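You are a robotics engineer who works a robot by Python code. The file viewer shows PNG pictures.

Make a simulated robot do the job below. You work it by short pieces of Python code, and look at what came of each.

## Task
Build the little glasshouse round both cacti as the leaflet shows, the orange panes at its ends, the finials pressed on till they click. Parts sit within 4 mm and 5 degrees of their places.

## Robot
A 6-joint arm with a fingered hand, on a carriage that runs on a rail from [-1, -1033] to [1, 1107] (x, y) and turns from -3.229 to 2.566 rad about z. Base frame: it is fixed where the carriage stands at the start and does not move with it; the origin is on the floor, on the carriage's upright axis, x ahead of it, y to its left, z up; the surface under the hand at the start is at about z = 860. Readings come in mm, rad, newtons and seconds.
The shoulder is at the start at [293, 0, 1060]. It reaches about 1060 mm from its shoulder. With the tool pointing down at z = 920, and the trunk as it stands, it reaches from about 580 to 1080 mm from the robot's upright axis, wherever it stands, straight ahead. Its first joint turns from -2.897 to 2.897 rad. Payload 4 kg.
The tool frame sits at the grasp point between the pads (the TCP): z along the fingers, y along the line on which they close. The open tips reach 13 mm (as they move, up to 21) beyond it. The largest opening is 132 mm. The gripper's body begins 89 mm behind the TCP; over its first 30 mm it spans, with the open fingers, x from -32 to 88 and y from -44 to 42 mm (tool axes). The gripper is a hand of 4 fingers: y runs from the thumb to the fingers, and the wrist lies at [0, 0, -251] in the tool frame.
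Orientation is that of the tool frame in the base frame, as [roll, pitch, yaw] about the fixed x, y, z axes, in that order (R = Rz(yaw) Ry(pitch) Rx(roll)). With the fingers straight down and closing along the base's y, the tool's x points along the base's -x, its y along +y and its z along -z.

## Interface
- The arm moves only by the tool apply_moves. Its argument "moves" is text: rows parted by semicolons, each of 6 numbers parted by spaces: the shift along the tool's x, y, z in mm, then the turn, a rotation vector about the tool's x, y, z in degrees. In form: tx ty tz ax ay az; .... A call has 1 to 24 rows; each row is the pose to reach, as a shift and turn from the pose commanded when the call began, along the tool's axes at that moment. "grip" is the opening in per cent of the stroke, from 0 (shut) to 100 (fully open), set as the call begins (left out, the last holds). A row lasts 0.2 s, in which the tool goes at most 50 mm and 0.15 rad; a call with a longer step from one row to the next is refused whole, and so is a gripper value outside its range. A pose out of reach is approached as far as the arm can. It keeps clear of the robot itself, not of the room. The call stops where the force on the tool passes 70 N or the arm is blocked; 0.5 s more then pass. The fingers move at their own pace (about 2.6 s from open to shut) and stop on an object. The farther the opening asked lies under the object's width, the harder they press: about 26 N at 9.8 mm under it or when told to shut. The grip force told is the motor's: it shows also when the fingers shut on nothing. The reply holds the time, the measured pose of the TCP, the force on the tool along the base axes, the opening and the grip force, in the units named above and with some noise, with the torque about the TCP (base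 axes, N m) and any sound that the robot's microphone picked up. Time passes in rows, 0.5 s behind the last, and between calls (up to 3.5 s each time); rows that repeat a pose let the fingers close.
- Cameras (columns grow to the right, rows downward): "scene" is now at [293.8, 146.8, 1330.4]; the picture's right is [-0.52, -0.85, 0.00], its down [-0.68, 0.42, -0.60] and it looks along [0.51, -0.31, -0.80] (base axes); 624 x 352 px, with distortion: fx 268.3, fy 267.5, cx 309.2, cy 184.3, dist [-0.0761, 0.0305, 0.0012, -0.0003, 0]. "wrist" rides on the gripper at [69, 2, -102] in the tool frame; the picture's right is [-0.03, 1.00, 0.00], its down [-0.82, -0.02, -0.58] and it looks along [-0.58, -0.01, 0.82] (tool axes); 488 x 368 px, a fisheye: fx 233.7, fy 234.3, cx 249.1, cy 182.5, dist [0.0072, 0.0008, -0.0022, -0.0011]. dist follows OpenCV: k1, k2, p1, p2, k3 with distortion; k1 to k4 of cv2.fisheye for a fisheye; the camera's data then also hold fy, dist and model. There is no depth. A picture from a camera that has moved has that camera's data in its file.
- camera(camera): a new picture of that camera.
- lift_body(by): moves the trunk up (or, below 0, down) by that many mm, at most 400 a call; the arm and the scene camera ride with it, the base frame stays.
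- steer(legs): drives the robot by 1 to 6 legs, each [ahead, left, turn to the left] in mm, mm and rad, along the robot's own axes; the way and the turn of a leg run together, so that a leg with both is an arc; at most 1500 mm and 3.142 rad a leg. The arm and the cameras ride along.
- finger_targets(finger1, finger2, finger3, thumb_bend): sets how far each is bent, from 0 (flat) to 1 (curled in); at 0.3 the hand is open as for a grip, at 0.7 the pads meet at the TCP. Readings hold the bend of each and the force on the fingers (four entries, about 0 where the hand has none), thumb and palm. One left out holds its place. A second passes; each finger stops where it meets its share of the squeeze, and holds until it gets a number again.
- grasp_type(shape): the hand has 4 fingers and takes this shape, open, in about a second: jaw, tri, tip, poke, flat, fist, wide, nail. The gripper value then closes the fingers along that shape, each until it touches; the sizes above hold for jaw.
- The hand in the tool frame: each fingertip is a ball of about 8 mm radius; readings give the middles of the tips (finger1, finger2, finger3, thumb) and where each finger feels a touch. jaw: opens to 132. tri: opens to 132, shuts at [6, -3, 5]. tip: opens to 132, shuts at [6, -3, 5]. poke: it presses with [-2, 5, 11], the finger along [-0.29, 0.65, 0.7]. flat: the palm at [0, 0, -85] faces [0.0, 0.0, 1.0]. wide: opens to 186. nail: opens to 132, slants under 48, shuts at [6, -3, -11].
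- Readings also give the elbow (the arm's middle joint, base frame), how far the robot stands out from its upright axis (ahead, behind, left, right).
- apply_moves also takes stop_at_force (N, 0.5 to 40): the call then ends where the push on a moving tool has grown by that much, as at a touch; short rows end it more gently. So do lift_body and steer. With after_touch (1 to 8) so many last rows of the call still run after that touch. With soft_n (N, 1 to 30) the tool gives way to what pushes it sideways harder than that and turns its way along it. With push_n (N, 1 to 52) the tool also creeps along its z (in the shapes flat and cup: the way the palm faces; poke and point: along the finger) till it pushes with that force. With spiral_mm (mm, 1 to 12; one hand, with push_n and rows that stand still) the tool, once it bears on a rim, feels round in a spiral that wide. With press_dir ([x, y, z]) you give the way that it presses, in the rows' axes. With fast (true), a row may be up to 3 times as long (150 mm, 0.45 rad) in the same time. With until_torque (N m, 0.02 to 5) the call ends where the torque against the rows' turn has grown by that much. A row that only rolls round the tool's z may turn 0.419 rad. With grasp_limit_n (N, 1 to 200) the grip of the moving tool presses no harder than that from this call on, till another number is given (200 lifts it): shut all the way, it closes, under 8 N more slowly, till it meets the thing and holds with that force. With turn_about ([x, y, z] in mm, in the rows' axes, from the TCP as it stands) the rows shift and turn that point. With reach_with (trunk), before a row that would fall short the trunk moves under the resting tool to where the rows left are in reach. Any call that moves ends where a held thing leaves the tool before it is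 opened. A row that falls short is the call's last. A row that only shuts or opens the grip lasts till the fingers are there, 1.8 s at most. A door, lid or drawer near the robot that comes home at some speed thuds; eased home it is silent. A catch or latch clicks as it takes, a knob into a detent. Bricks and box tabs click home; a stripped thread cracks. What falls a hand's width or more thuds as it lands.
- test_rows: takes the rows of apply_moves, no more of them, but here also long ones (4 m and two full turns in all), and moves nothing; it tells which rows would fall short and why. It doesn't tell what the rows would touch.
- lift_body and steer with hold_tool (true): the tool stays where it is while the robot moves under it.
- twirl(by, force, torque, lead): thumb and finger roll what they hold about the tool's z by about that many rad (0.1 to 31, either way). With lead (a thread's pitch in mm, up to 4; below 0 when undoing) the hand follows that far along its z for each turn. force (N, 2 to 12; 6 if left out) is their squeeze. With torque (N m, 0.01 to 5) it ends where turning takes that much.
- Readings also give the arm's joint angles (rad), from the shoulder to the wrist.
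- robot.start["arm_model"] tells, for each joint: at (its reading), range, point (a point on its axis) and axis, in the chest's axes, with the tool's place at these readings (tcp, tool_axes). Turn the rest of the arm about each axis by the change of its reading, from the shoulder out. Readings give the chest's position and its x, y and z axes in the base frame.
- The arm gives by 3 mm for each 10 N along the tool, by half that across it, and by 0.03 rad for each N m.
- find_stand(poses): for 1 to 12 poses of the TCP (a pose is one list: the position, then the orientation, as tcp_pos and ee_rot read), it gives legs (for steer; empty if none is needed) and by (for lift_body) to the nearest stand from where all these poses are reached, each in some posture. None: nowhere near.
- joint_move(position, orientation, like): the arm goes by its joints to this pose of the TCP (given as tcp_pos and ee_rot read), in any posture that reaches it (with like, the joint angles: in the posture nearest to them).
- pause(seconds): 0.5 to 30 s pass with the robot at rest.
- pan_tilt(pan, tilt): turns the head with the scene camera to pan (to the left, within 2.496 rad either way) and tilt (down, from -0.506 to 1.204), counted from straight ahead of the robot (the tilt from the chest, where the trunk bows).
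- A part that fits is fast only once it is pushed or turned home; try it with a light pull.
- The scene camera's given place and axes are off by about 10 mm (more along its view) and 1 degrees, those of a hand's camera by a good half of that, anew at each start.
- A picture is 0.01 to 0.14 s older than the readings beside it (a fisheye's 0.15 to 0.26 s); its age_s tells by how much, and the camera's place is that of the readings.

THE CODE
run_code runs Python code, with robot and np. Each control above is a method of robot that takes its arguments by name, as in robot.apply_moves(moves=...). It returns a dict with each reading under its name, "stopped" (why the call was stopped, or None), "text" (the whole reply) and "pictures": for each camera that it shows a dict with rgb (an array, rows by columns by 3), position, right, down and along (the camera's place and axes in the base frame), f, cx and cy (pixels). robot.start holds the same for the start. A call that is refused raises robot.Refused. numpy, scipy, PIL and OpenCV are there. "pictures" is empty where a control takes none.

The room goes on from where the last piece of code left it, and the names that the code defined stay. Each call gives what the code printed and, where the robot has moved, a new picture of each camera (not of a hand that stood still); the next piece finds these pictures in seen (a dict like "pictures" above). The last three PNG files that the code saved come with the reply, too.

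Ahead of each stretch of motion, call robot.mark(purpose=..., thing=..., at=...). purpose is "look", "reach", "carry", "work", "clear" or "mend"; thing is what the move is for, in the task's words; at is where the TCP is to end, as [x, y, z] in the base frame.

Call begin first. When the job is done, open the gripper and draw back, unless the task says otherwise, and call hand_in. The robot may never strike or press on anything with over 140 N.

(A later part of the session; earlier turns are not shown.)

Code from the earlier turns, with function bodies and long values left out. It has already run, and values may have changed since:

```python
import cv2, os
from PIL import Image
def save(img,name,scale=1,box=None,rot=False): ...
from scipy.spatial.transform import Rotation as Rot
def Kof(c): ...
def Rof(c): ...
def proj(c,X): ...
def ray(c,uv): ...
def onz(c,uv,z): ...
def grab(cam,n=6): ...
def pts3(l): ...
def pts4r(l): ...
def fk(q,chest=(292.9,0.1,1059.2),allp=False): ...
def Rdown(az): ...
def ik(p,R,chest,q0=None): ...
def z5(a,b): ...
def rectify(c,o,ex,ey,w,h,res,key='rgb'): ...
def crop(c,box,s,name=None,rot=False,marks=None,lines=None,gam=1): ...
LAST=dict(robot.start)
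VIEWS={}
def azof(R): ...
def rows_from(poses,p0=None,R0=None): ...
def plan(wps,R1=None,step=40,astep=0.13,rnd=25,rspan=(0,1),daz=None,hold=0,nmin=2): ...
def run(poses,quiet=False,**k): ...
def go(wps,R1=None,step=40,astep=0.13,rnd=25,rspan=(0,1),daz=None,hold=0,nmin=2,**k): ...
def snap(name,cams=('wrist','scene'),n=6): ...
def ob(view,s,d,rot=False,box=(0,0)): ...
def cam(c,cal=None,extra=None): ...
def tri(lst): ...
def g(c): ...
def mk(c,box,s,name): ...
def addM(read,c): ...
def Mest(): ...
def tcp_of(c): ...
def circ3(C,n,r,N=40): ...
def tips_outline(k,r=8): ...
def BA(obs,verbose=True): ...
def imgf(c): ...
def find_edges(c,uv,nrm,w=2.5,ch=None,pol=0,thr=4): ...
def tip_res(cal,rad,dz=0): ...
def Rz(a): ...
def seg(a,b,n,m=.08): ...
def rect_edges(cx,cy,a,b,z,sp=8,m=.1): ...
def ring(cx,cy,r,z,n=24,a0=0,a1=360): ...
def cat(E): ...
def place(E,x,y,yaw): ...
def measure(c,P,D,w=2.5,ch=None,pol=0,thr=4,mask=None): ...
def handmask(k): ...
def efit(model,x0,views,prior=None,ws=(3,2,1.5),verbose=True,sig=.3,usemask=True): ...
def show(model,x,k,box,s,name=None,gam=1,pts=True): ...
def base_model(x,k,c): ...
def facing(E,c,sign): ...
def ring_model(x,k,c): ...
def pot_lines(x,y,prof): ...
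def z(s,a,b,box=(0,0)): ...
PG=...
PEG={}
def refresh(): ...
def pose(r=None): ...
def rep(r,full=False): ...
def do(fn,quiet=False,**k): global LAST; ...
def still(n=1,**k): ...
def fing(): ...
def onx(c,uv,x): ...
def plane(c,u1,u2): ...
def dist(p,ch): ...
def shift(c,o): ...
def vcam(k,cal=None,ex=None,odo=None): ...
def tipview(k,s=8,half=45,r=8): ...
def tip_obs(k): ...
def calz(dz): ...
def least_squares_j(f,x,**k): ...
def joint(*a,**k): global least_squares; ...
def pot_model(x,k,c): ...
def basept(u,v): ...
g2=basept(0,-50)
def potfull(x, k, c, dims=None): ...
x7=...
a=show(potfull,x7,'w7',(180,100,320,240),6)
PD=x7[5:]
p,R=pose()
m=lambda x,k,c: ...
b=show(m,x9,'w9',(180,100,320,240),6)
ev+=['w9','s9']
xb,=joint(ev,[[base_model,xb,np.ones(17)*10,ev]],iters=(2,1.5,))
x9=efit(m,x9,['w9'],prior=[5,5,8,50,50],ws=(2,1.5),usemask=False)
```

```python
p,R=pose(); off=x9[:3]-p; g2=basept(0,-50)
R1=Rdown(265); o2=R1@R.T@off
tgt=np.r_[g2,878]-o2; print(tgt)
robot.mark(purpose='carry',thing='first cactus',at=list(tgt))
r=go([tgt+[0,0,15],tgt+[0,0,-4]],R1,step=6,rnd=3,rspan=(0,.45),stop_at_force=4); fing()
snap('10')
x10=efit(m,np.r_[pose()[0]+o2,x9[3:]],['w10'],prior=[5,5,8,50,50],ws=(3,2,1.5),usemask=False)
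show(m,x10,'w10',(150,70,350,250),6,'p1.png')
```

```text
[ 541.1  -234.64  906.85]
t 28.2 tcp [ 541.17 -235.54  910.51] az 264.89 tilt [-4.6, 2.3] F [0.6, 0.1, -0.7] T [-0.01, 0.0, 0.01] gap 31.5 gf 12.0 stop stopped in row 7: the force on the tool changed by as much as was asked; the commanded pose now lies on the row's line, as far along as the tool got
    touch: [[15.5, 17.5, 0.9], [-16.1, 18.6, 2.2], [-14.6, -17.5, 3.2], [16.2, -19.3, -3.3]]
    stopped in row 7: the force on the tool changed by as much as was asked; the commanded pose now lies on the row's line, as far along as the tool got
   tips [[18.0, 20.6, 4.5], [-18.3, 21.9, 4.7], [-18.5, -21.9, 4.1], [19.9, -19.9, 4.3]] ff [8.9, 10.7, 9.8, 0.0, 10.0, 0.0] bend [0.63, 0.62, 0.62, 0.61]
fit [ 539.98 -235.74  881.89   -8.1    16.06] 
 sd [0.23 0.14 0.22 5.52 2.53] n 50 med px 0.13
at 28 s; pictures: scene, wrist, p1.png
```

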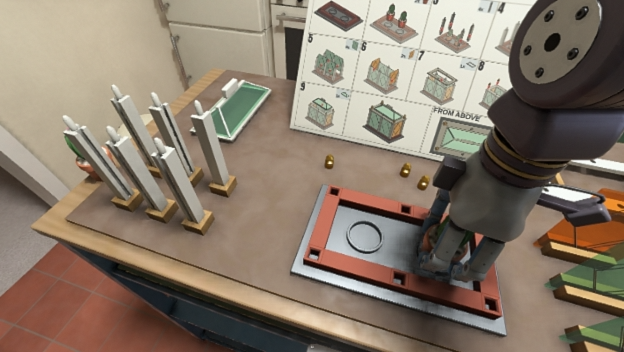

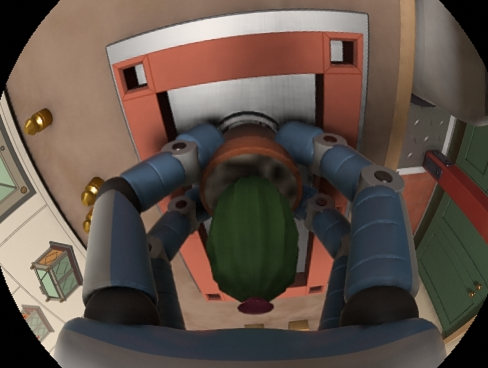

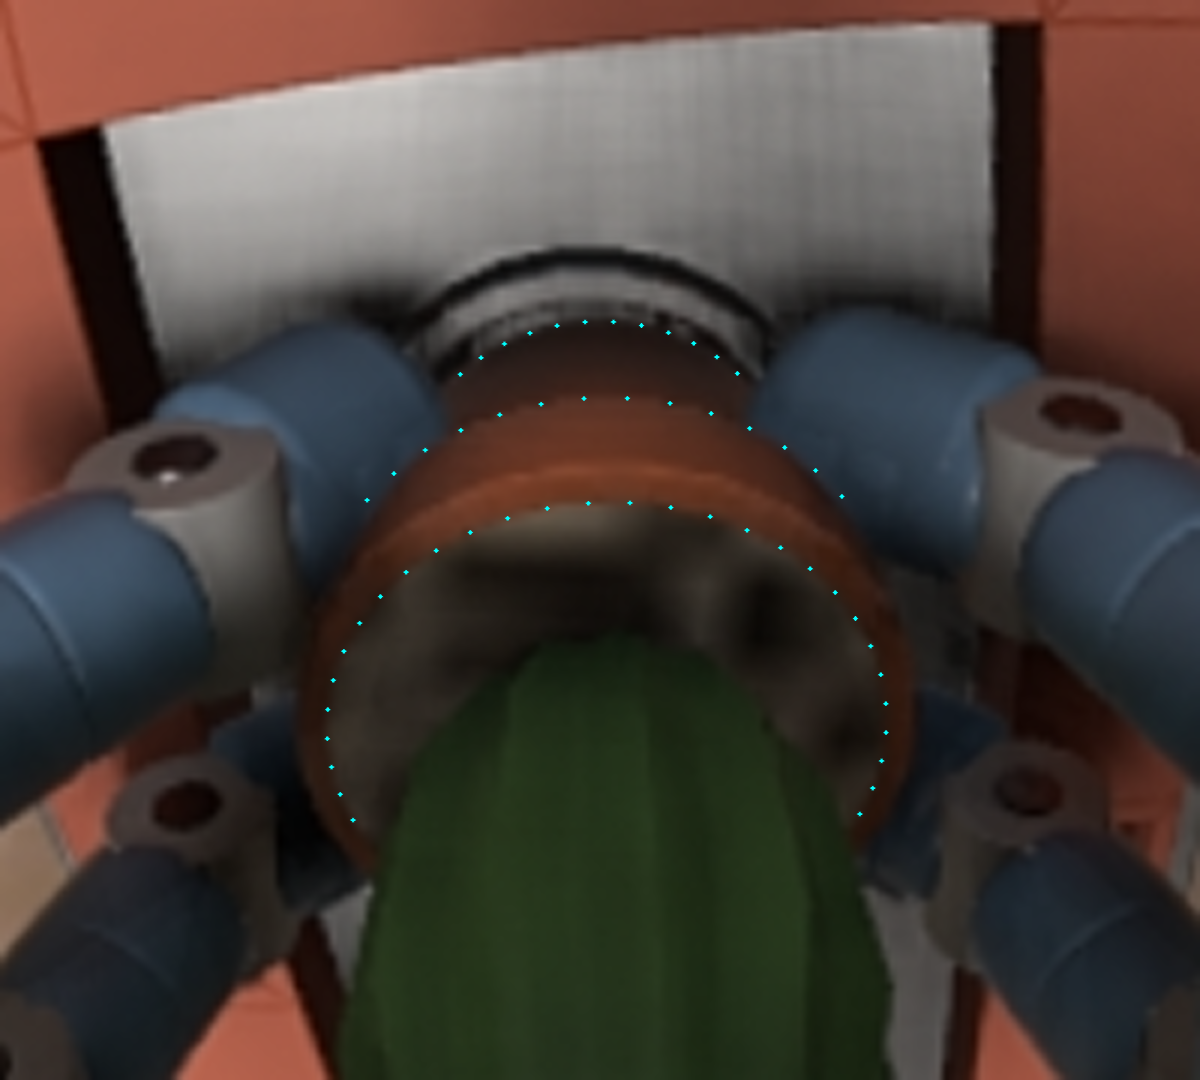

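```python
p,R=pose()
robot.mark(purpose='clear',thing='first cactus',at=[p[0],p[1],1015])
r=run([(p,R)]+plan([p+[0,0,105]],R,step=30),grip=41)
robot.mark(purpose='reach',thing='second cactus',at=[537,334,1075])
r=go([(541,-190,1065),(538,60,1085),(537,334,1075)],Rdown(130),step=42,astep=.145,rnd=40,hold=2,grip=56)
snap('11')
crop(VIEWS['w11'],(0,0,488,368),4,'p1.png'); crop(VIEWS['s11'],(260,120,540,350),5,'p2.png')
```

```text
t 30.8 tcp [ 540.03 -233.86 1014.26] az 264.91 tilt [-2.5, 0.6] F [0.6, 0.9, 0.7] T [0.0, -0.01, 0.01] gap 53.1 gf 0.0 stop None
t 34.1 tcp [ 539.82  183.84 1081.56] az 163.95 tilt [-5.2, 3.5] F [0.2, -0.1, -0.4] T [-0.02, 0.01, -0.01] gap 74.2 gf 0.0 stop None
    out of reach, approached as far as the arm can: row 14 (row 14: the arm would meet the robot's body; short by 31.0 mm and 0.122 rad)
at 34 s; pictures: scene, wrist, p1.png, p2.png
```

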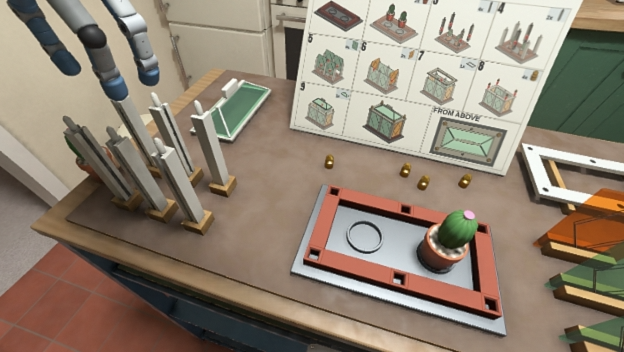

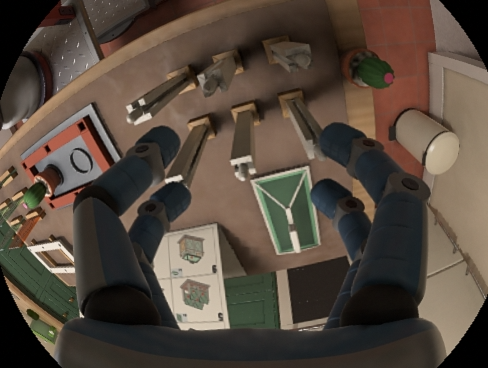

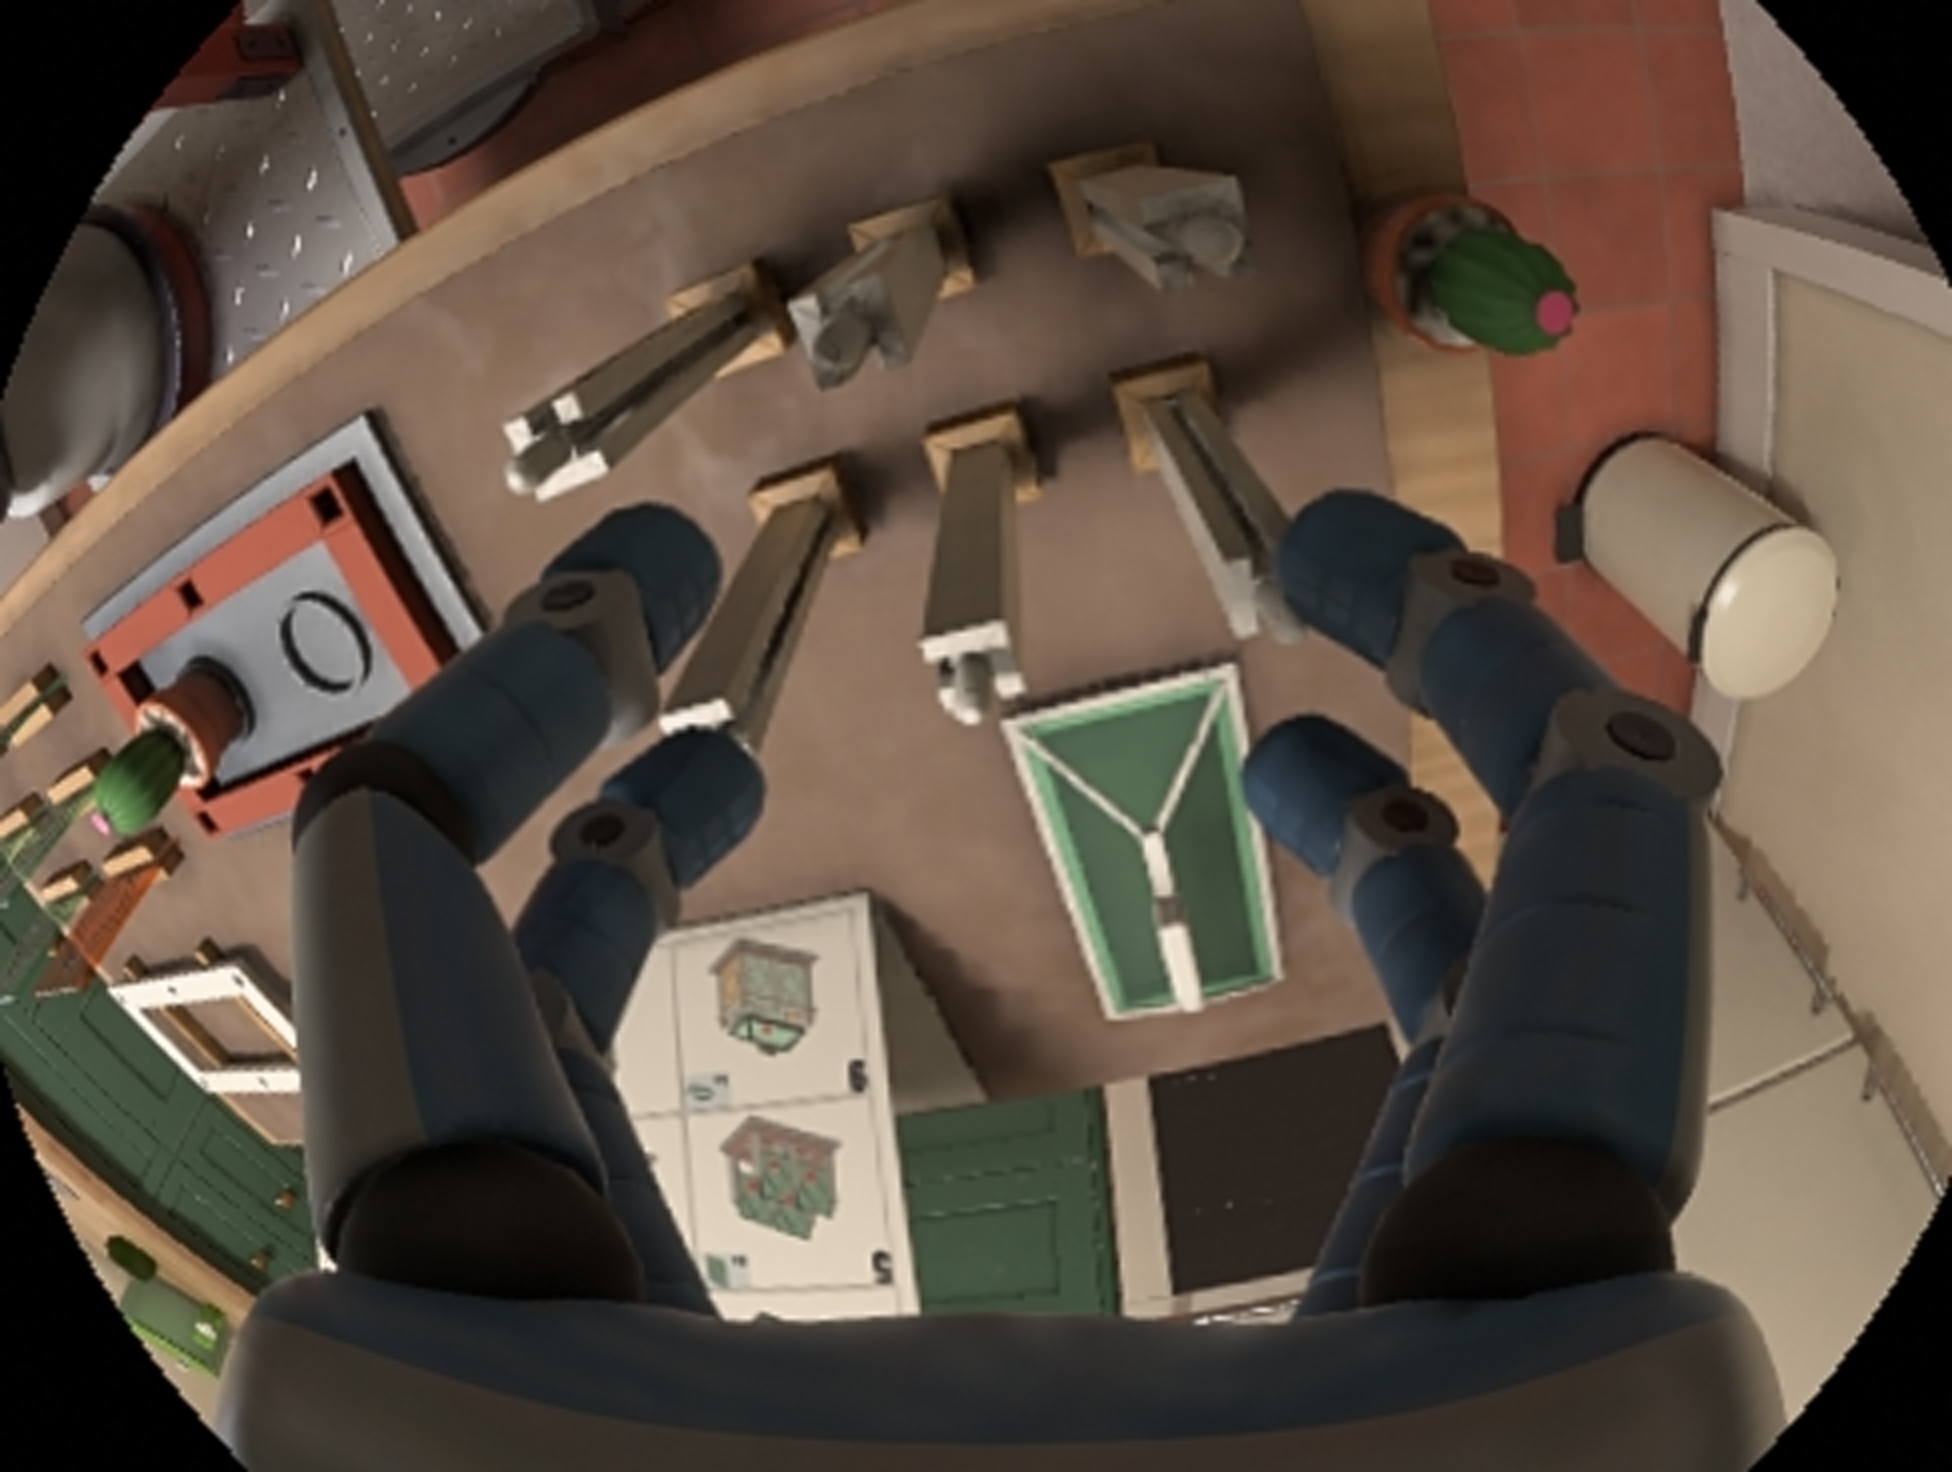

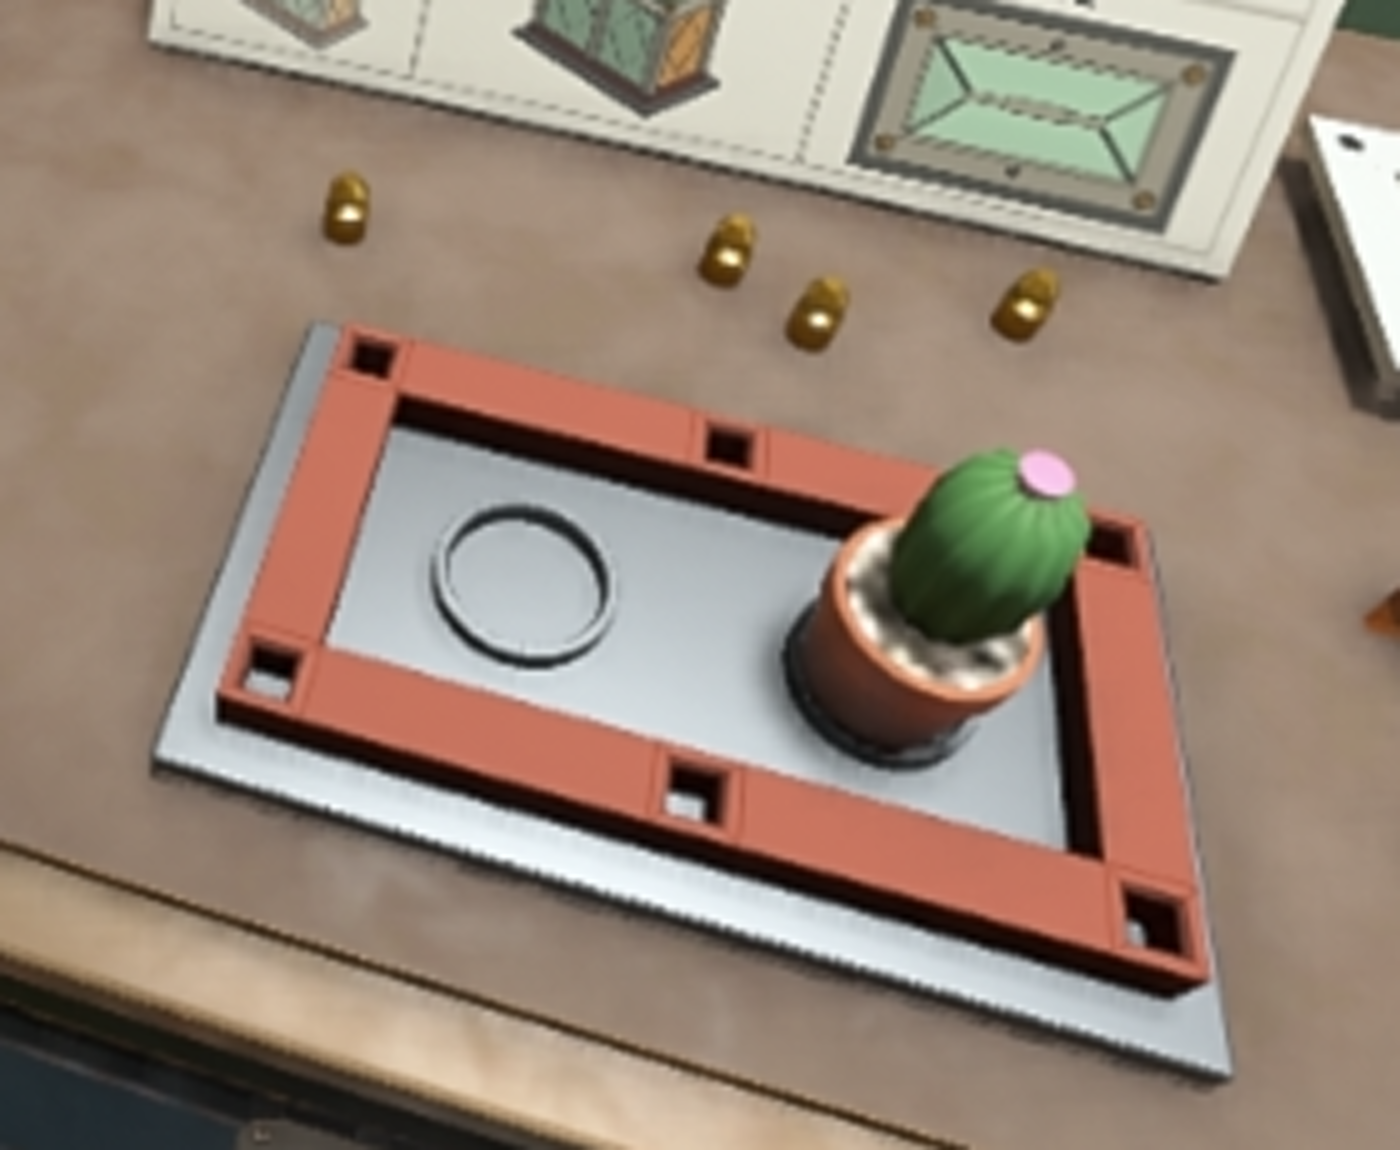

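```python
print(LAST['joint angles'])
def test(poses,verbose=False):
    t=robot.test_rows(moves=rows_from(poses))['text'].split('\n')[0]
    return t
for y0 in (-260,-230,-200,-170,-140):
    sh=np.array([0,-(y0+317),0]); print(y0)
    for nm,ps in {'c2':[((537,334,1075),130),((537,334,906),130)],'N3':[((494,234,1090),180),((494,234,1000),180)],'F3':[((568,233,1090),180),((568,233,1000),180)],'N2':[((492,168,1090),180),((492,168,1000),180)],'r1':[((541,-135,1000),180),((541,-135,906),180)]}.items():
        print('   ',nm,test([(np.array(p)+sh,Rdown(a)) for p,a in ps])[:150])
print(robot.find_stand(poses=[[537,334,906,3.1416,0,np.radians(130)],[541,-135,907,3.1416,0,np.radians(130)]])['text'])
```

```text
[-1.148, 0.312, 0.0, 1.36, 0.005, 1.468, -0.141]
-260
    c2 would fall short: row 1, 2 (row 1: the arm would meet the robot's body; short by 94.0 mm and 0.576 rad; another posture of the arm reaches the last po
    N3 every row is in reach
    F3 every row is in reach
    N2 every row is in reach
    r1 every row is in reach
-230
    c2 would fall short: row 1, 2 (row 1: the arm would meet the robot's body; short by 64.0 mm and 0.576 rad; the last pose is in reach with the trunk moved
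    N3 every row is in reach
    F3 every row is in reach
    N2 every row is in reach
    r1 every row is in reach
-200
    c2 would fall short: row 1, 2 (row 1: the arm would meet the robot's body; short by 34.0 mm and 0.576 rad; the last pose is in reach with the trunk moved
    N3 every row is in reach
    F3 every row is in reach
    N2 every row is in reach
    r1 every row is in reach
-170
    c2 would fall short: row 1, 2 (row 1: the arm would meet the robot's body; short by 8.0 mm and 0.559 rad; the last pose is in reach with the trunk moved 
    N3 every row is in reach
    F3 every row is in reach
    N2 every row is in reach
    r1 every row is in reach
-140
    c2 would fall short: row 2 (row 2: the arm would meet the robot's body; short by 29.0 mm and 0.0 rad; the last pose is in reach with the trunk moved by -
    N3 every row is in reach
    F3 every row is in reach
    N2 every row is in reach
    r1 every row is in reach
legs: [[0.4, 71.0, 0.0], [0.0, 0.0, 0.262]]
by: -100.0
at 34 s; pictures: scene, wrist
```

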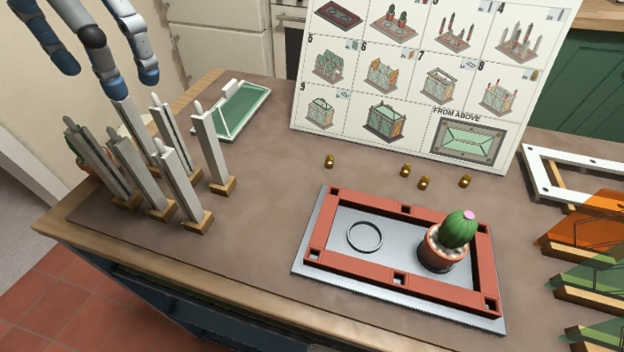

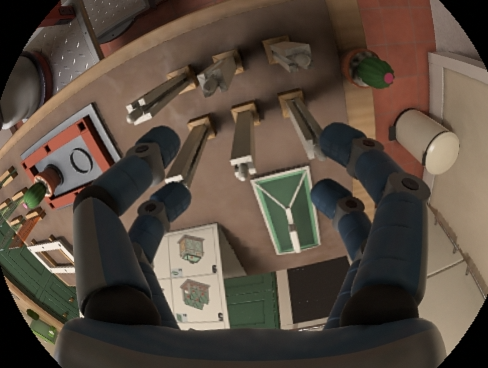

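```python
for y0 in (-110,-100,-85):
    sh=np.array([0,-(y0+317),0])
    print(y0,test([(np.array(p)+sh,Rdown(a)) for p,a in [((537,334,1075),150),((537,334,900),150)]])[:150])
for y0 in (-250,-230,-200):
    sh=np.array([0,-(y0+317),0]); print(y0)
    for nm,ps in {'roof':[((772,190,1100),90),((772,190,920),90)],'N3':[((494,234,1150),180),((494,234,990),180)],'F3':[((568,233,1150),180),((568,233,990),180)],'N2':[((492,168,1090),90),((492,168,990),90)],'r1':[((541,-135,1000),180),((541,-135,903),180)],
      'pane':[((540,-300,1160),180),((640,-620,1160),90),((640,-620,970),90)],'pane2':[((540,-300,1160),180),((480,-620,1160),90),((480,-620,970),90)],'sNM':[((486,-186,1160),180),((486,-186,1000),180)],'sNM90':[((486,-186,1160),90),((486,-186,1000),90)],'frame':[((771,-531,1000),90),((771,-531,885),90)]}.items():
        print('   ',nm,test([(np.array(p)+sh,Rdown(a)) for p,a in ps])[:170])
```

```text
-110 every row is in reach
-100 every row is in reach
-85 every row is in reach
-250
    roof every row is in reach
    N3 every row is in reach
    F3 every row is in reach
    N2 every row is in reach
    r1 every row is in reach
    pane every row is in reach
    pane2 every row is in reach
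    sNM every row is in reach
    sNM90 every row is in reach
    frame every row is in reach
-230
    roof every row is in reach
    N3 every row is in reach
    F3 every row is in reach
    N2 every row is in reach
    r1 every row is in reach
    pane every row is in reach
    pane2 every row is in reach
    sNM every row is in reach
    sNM90 every row is in reach
    frame every row is in reach
-200
    roof every row is in reach
    N3 every row is in reach
    F3 every row is in reach
    N2 every row is in reach
    r1 every row is in reach
    pane every row is in reach
    pane2 every row is in reach
    sNM every row is in reach
    sNM90 every row is in reach
    frame every row is in reach
at 34 s; pictures: scene, wrist
```

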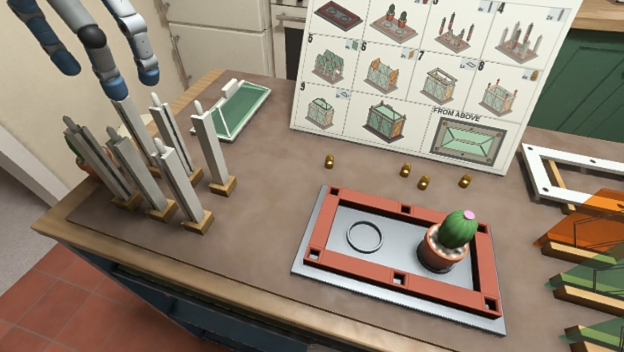

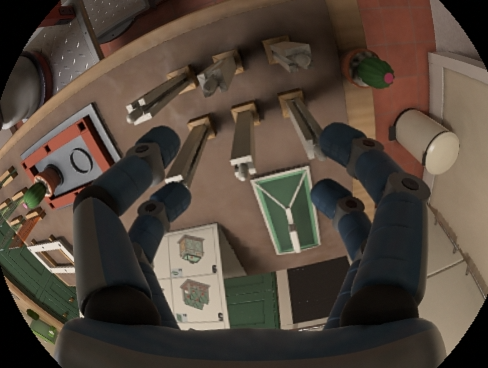

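```python
robot.mark(purpose='reach',thing='second cactus',at=[540,399,1082])
r=do(robot.steer,legs=[[0,215,0]]); print(r['robot x, y, heading'],r['chest position'])
snap('12')
c2=tri([(vcam('w12'),min([u for u in [proj(vcam('w12'),joint.X['c2'])[0]]],key=len)),(vcam('w11'),z(4,1553,312))]); print(c2,joint.X['c2'])
xq=efit(pot_model,[joint.X['c2'][0],joint.X['c2'][1],26.4,909],['w11','w12','s12'],prior=[5,5,.3,4],ws=(3,2,1.5))
crop(vcam('w12'),(0,0,488,368),4,'p1.png',lines=pot_lines(*xq[:2],[(xq[3],xq[2]),(xq[3]-44,20)]))
crop(vcam('s12'),(0,0,624,352),3,'p2.png',lines=pot_lines(*xq[:2],[(xq[3],xq[2]),(xq[3]-44,20)]))
```

```text
t 35.9 tcp [ 541.32  395.09 1081.48] az 163.96 tilt [-5.6, 3.5] F [0.1, -0.1, -0.3] T [-0.02, -0.01, 0.01] gap 74.2 gf 0.0 stop None
[0.6, -105.6, 0.003] [318.9, -103.6, 940.0]
[536.36 335.03 966.22] [536.14 334.35 964.13]
fit [538.44 335.43  26.74 903.18] 
 sd [0.18 0.19 0.12 0.51] n 60 med px 0.52
at 36 s; pictures: scene, wrist, p1.png, p2.png
```

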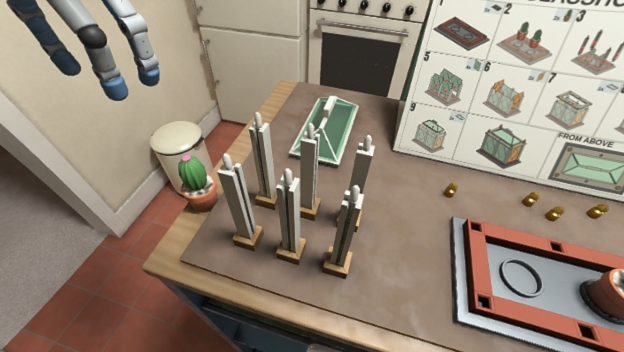

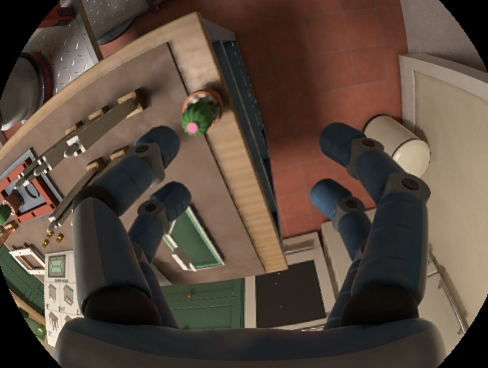

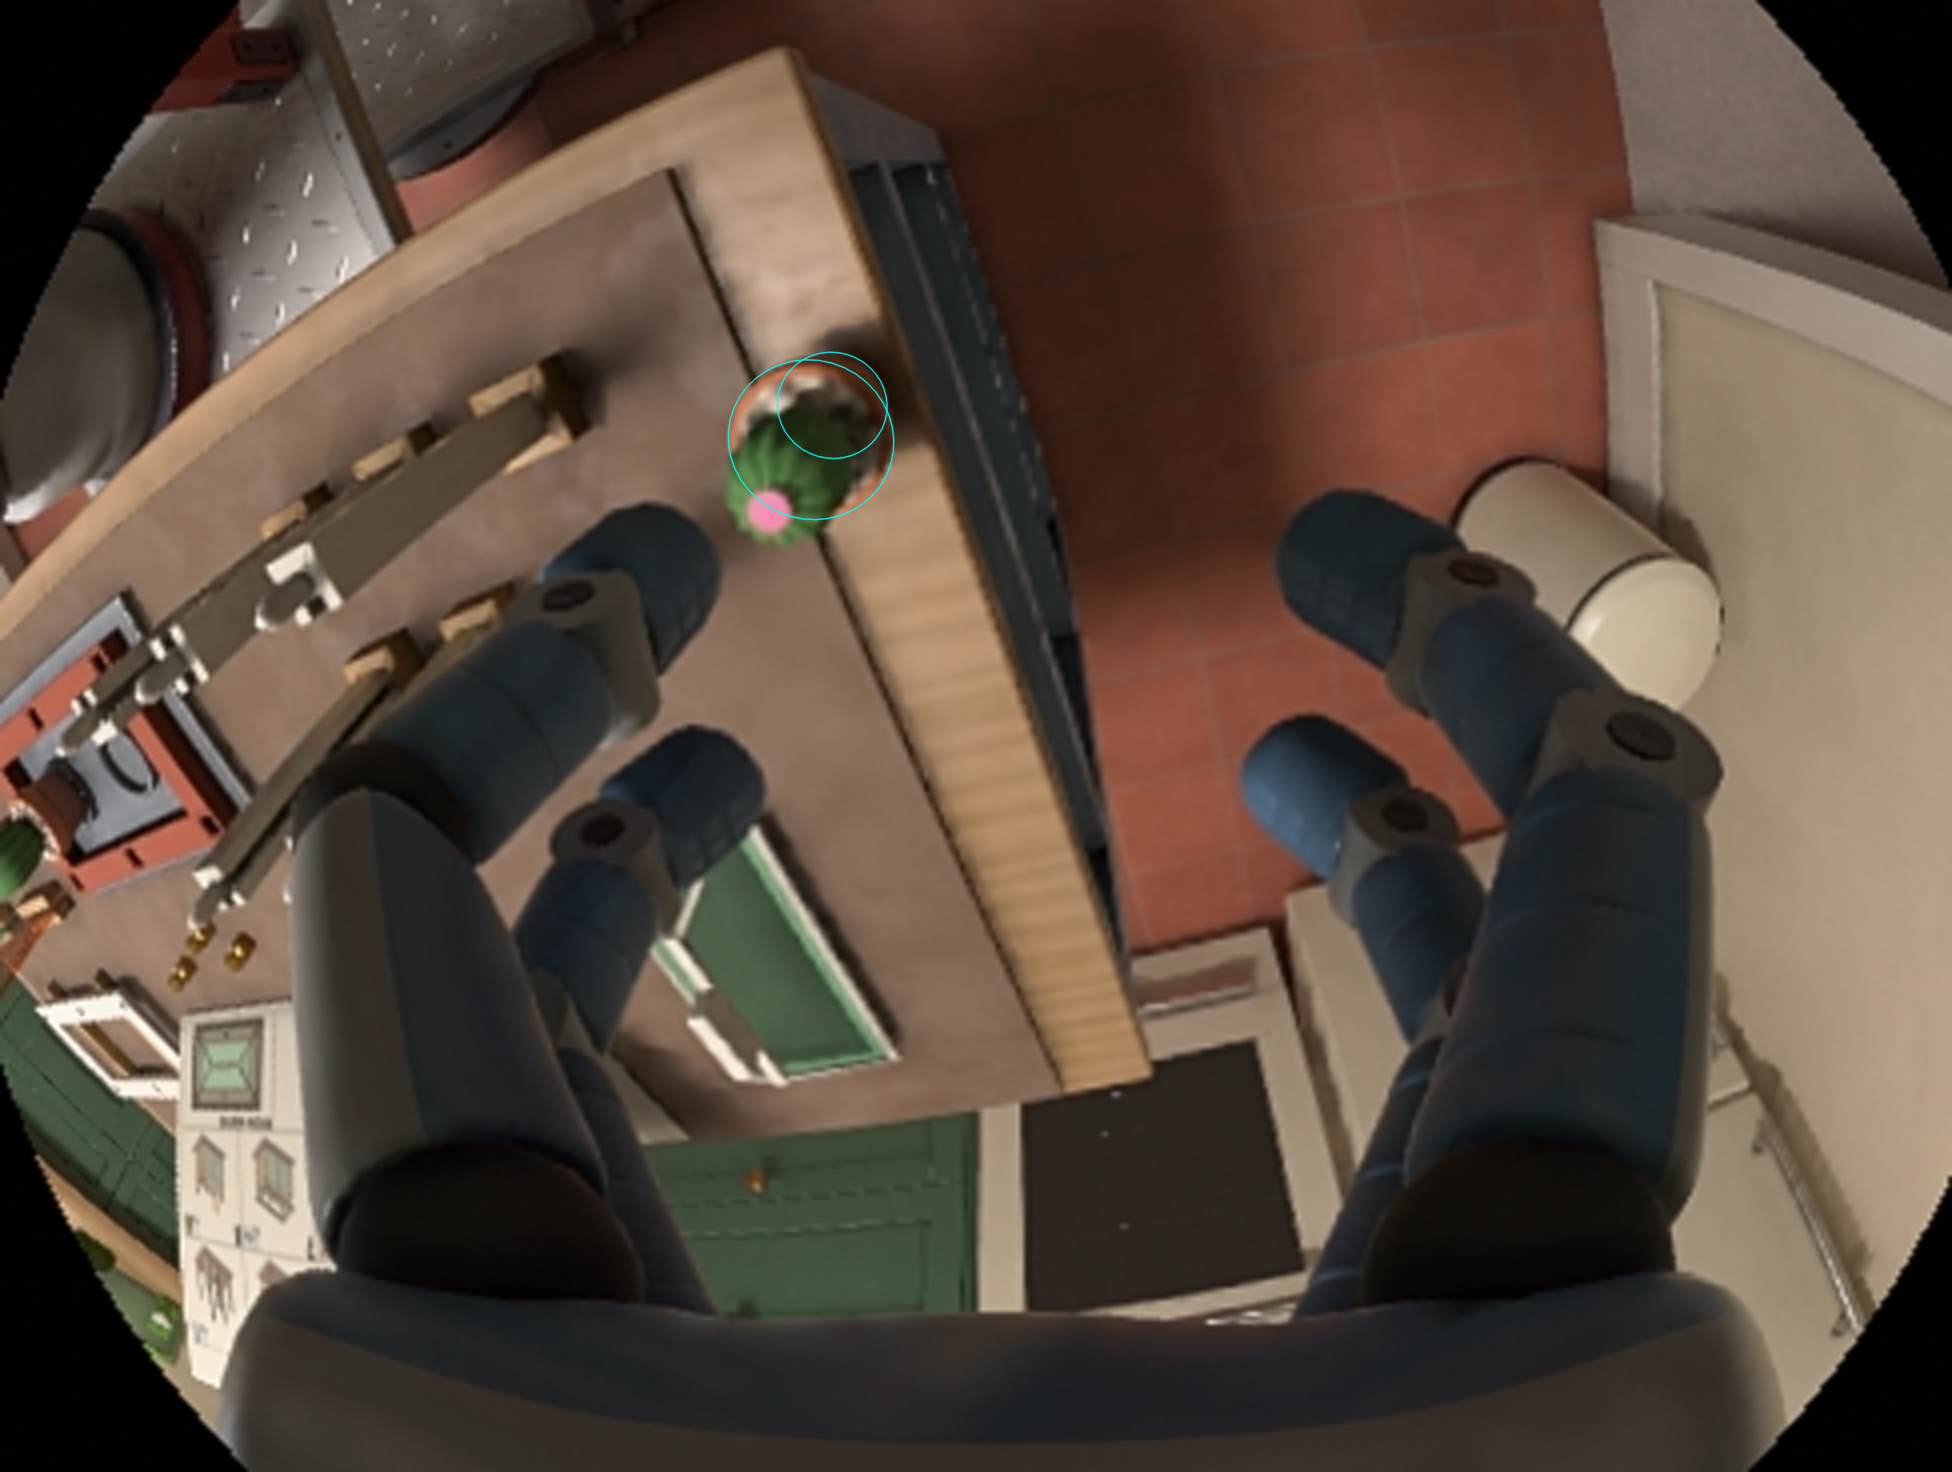

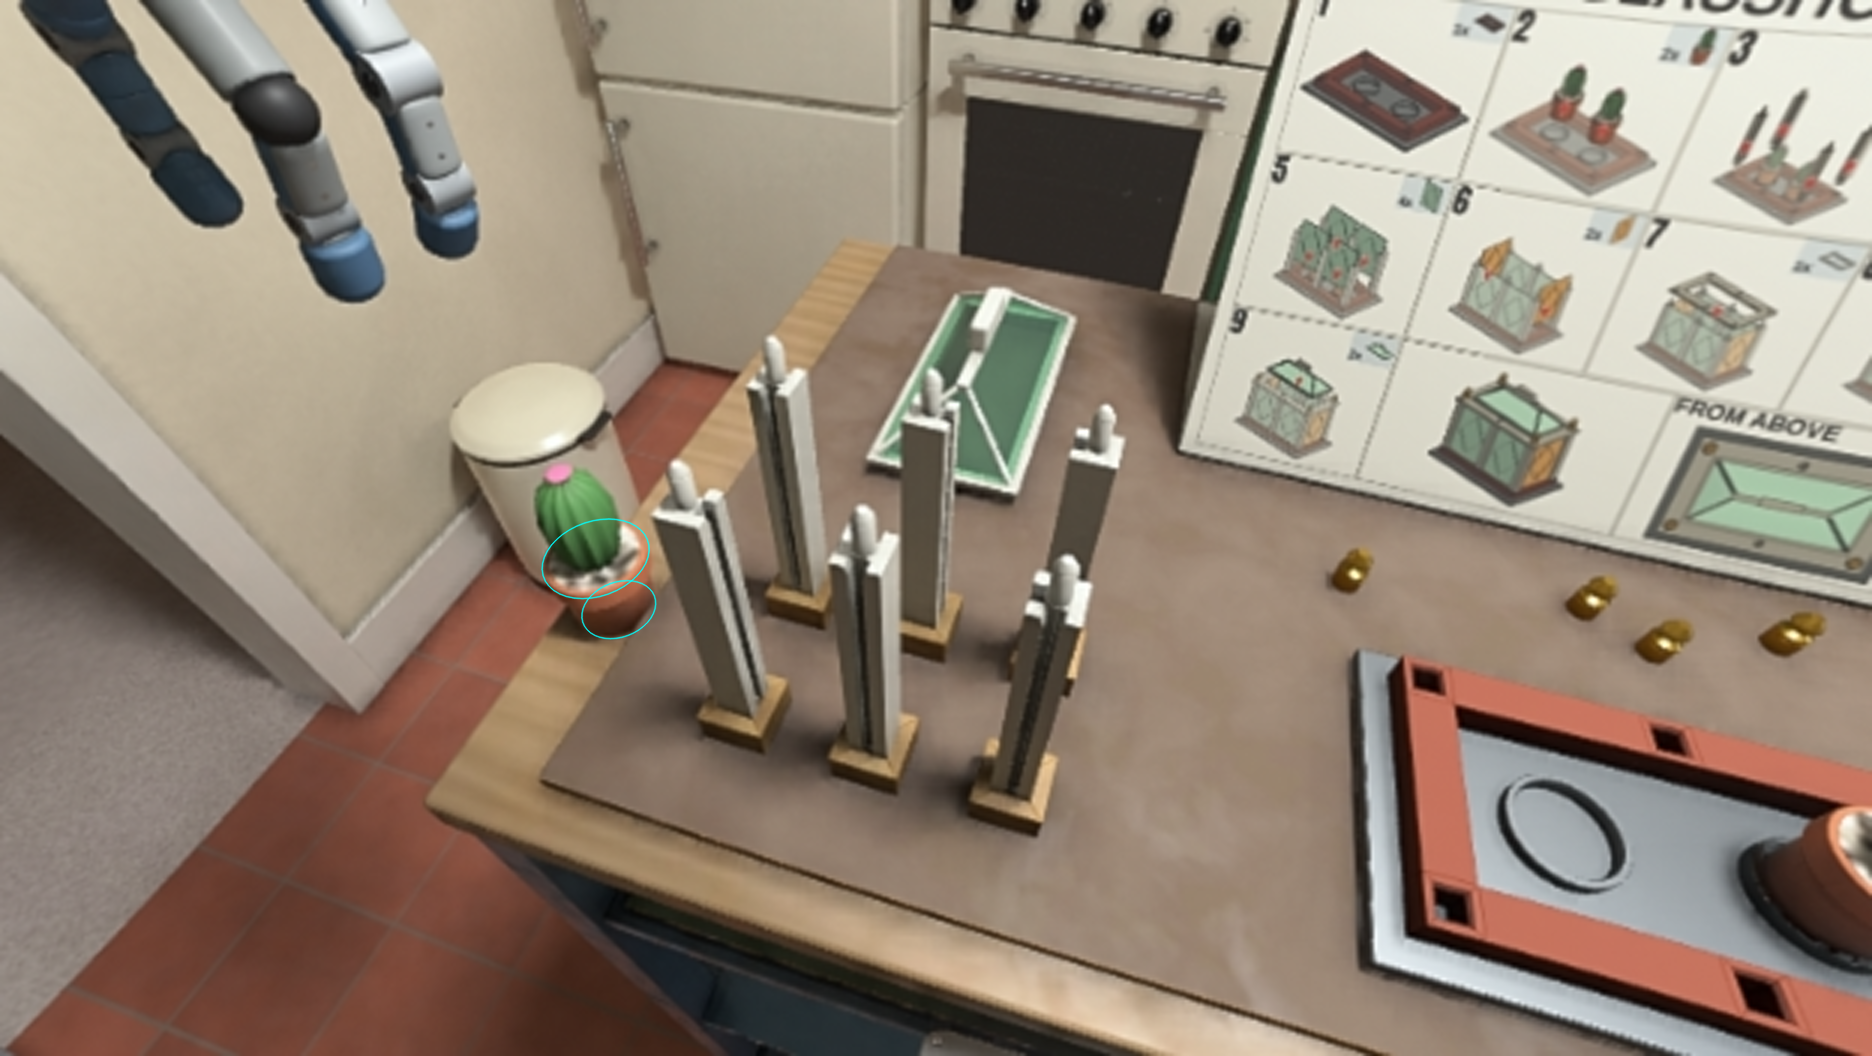

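```python
robot.mark(purpose='reach',thing='second cactus',at=[537.3,335,1000])
ps=plan([(537.5,338,1040),(537.3,335,1000)],Rdown(115),step=30,hold=2); print(test(ps))
r=run(ps)
snap('13')
xq=efit(pot_model,[537.3,335,26.4,906],['w11','w13','s13'],prior=[5,5,.3,4],ws=(3,2,1.5))
crop(vcam('w13'),(0,0,488,368),4,'p1.png',lines=pot_lines(*xq[:2],[(xq[3],xq[2]),(xq[3]-44,20)]))
```

```text
every row is in reach
t 37.9 tcp [ 536.61  335.81 1000.23] az 115.03 tilt [-0.5, -1.1] F [-0.2, 0.1, 0.1] T [0.02, -0.02, 0.0] gap 74.2 gf 0.0 stop None
    mean force: [-0.17, -0.14, -0.62]
fit [536.77 333.42  26.47 905.44] 
 sd [0.32 0.32 0.15 0.86] n 41 med px 0.30
at 38 s; pictures: scene, wrist, p1.png
```

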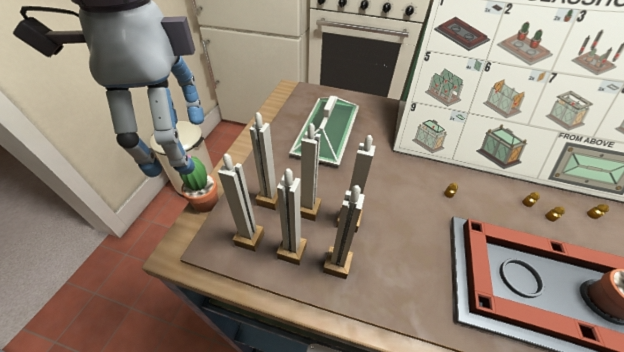

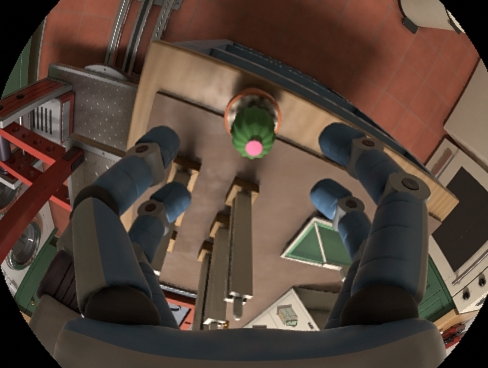

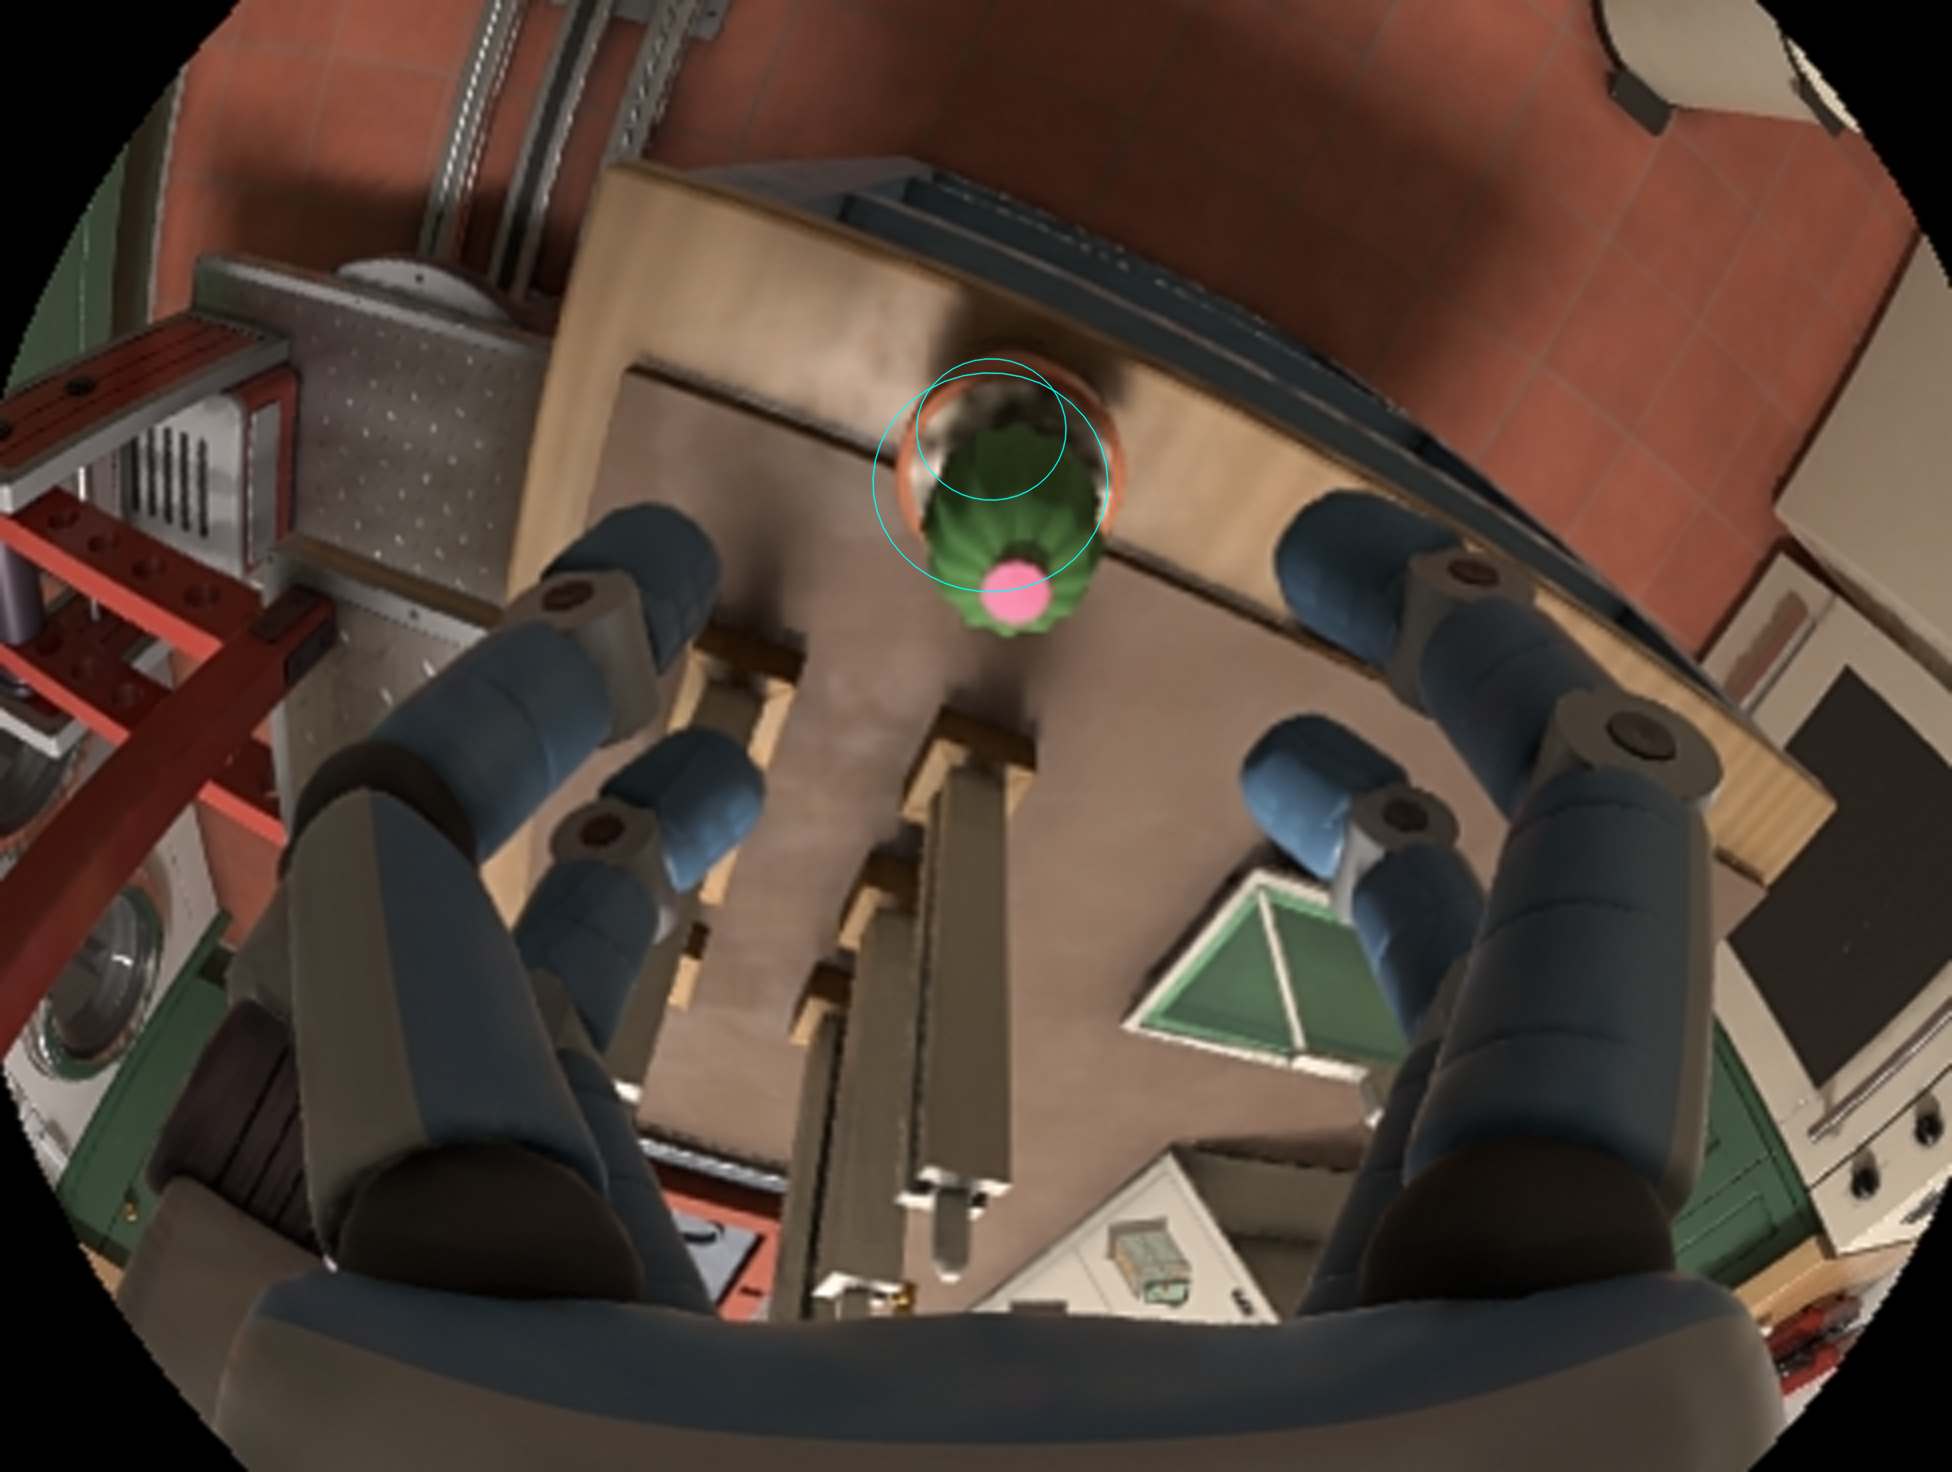

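```python
print(onz(vcam('w13'),[z(4,1016,592)],965),tri([(vcam('w13'),z(4,1016,592)),(vcam('s12'),z(3,558,473)),(vcam('w12'),z(4,768,511))]))
xq=efit(pot_model,[540.5,338.5,26.4,905],['w12','w13','s13'],prior=[5,5,.3,4],ws=(3,2,1.5))
PG['F2']=[('s3',z(6,598,222,(30,60))),('s1',z(8,560,305,(110,140))),('w1',z(4,1840,477)),('w11',z(4,963,712))]
for n,l in PG.items(): PEG[n]=tri([(vcam(k),u) for k,u in l]); print(n,PEG[n])
rows=[]
for k in ('w11','s12','w12','s3','w6'):
    c=vcam(k); ims=[]
    for n in ('N1','N2','N3','F1','F2','F3'):
        C=PEG[n]-[0,0,22]; v=C-c['position']; d=np.linalg.norm(v); v/=d
        ex=np.cross(v,[1,0,0]) if k=='w11' else np.cross(v,[0,0,1]); ex/=np.linalg.norm(ex); ey=np.cross(v,ex)
        im=rectify(c,C-ex*28-ey*28,ex,ey,56,56,56/300); im=(255*(im/255.)**.7).astype(np.uint8).copy()
        cv2.putText(im,k+' '+n,(3,15),0,.6,(255,255,0),1)
        for nm,a in (('+x',[1,0,0]),('+y',[0,1,0])):
            a=np.array(a); cv2.putText(im,nm,(int(140+125*(a@ex)),int(155+125*(a@ey))),0,.6,(0,255,255),1)
        ims.append(im[:300,:300])
    rows.append(np.hstack(ims))
Image.fromarray(np.vstack(rows)).save('p1.png')
```

```text
[[539.84 338.21 965.  ]] [539.46 335.9  961.72]
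fit [540.01 336.85  26.7  900.2 ] 
 sd [0.16 0.18 0.11 0.52] n 62 med px 0.47
N1 [ 492.54  103.77 1033.76]
N2 [ 492.88  168.61 1035.21]
N3 [ 494.02  233.63 1033.61]
F1 [ 566.47  102.99 1034.86]
F2 [ 567.34  168.35 1034.71]
F3 [ 567.77  233.49 1035.13]
at 38 s; pictures: p1.png
```

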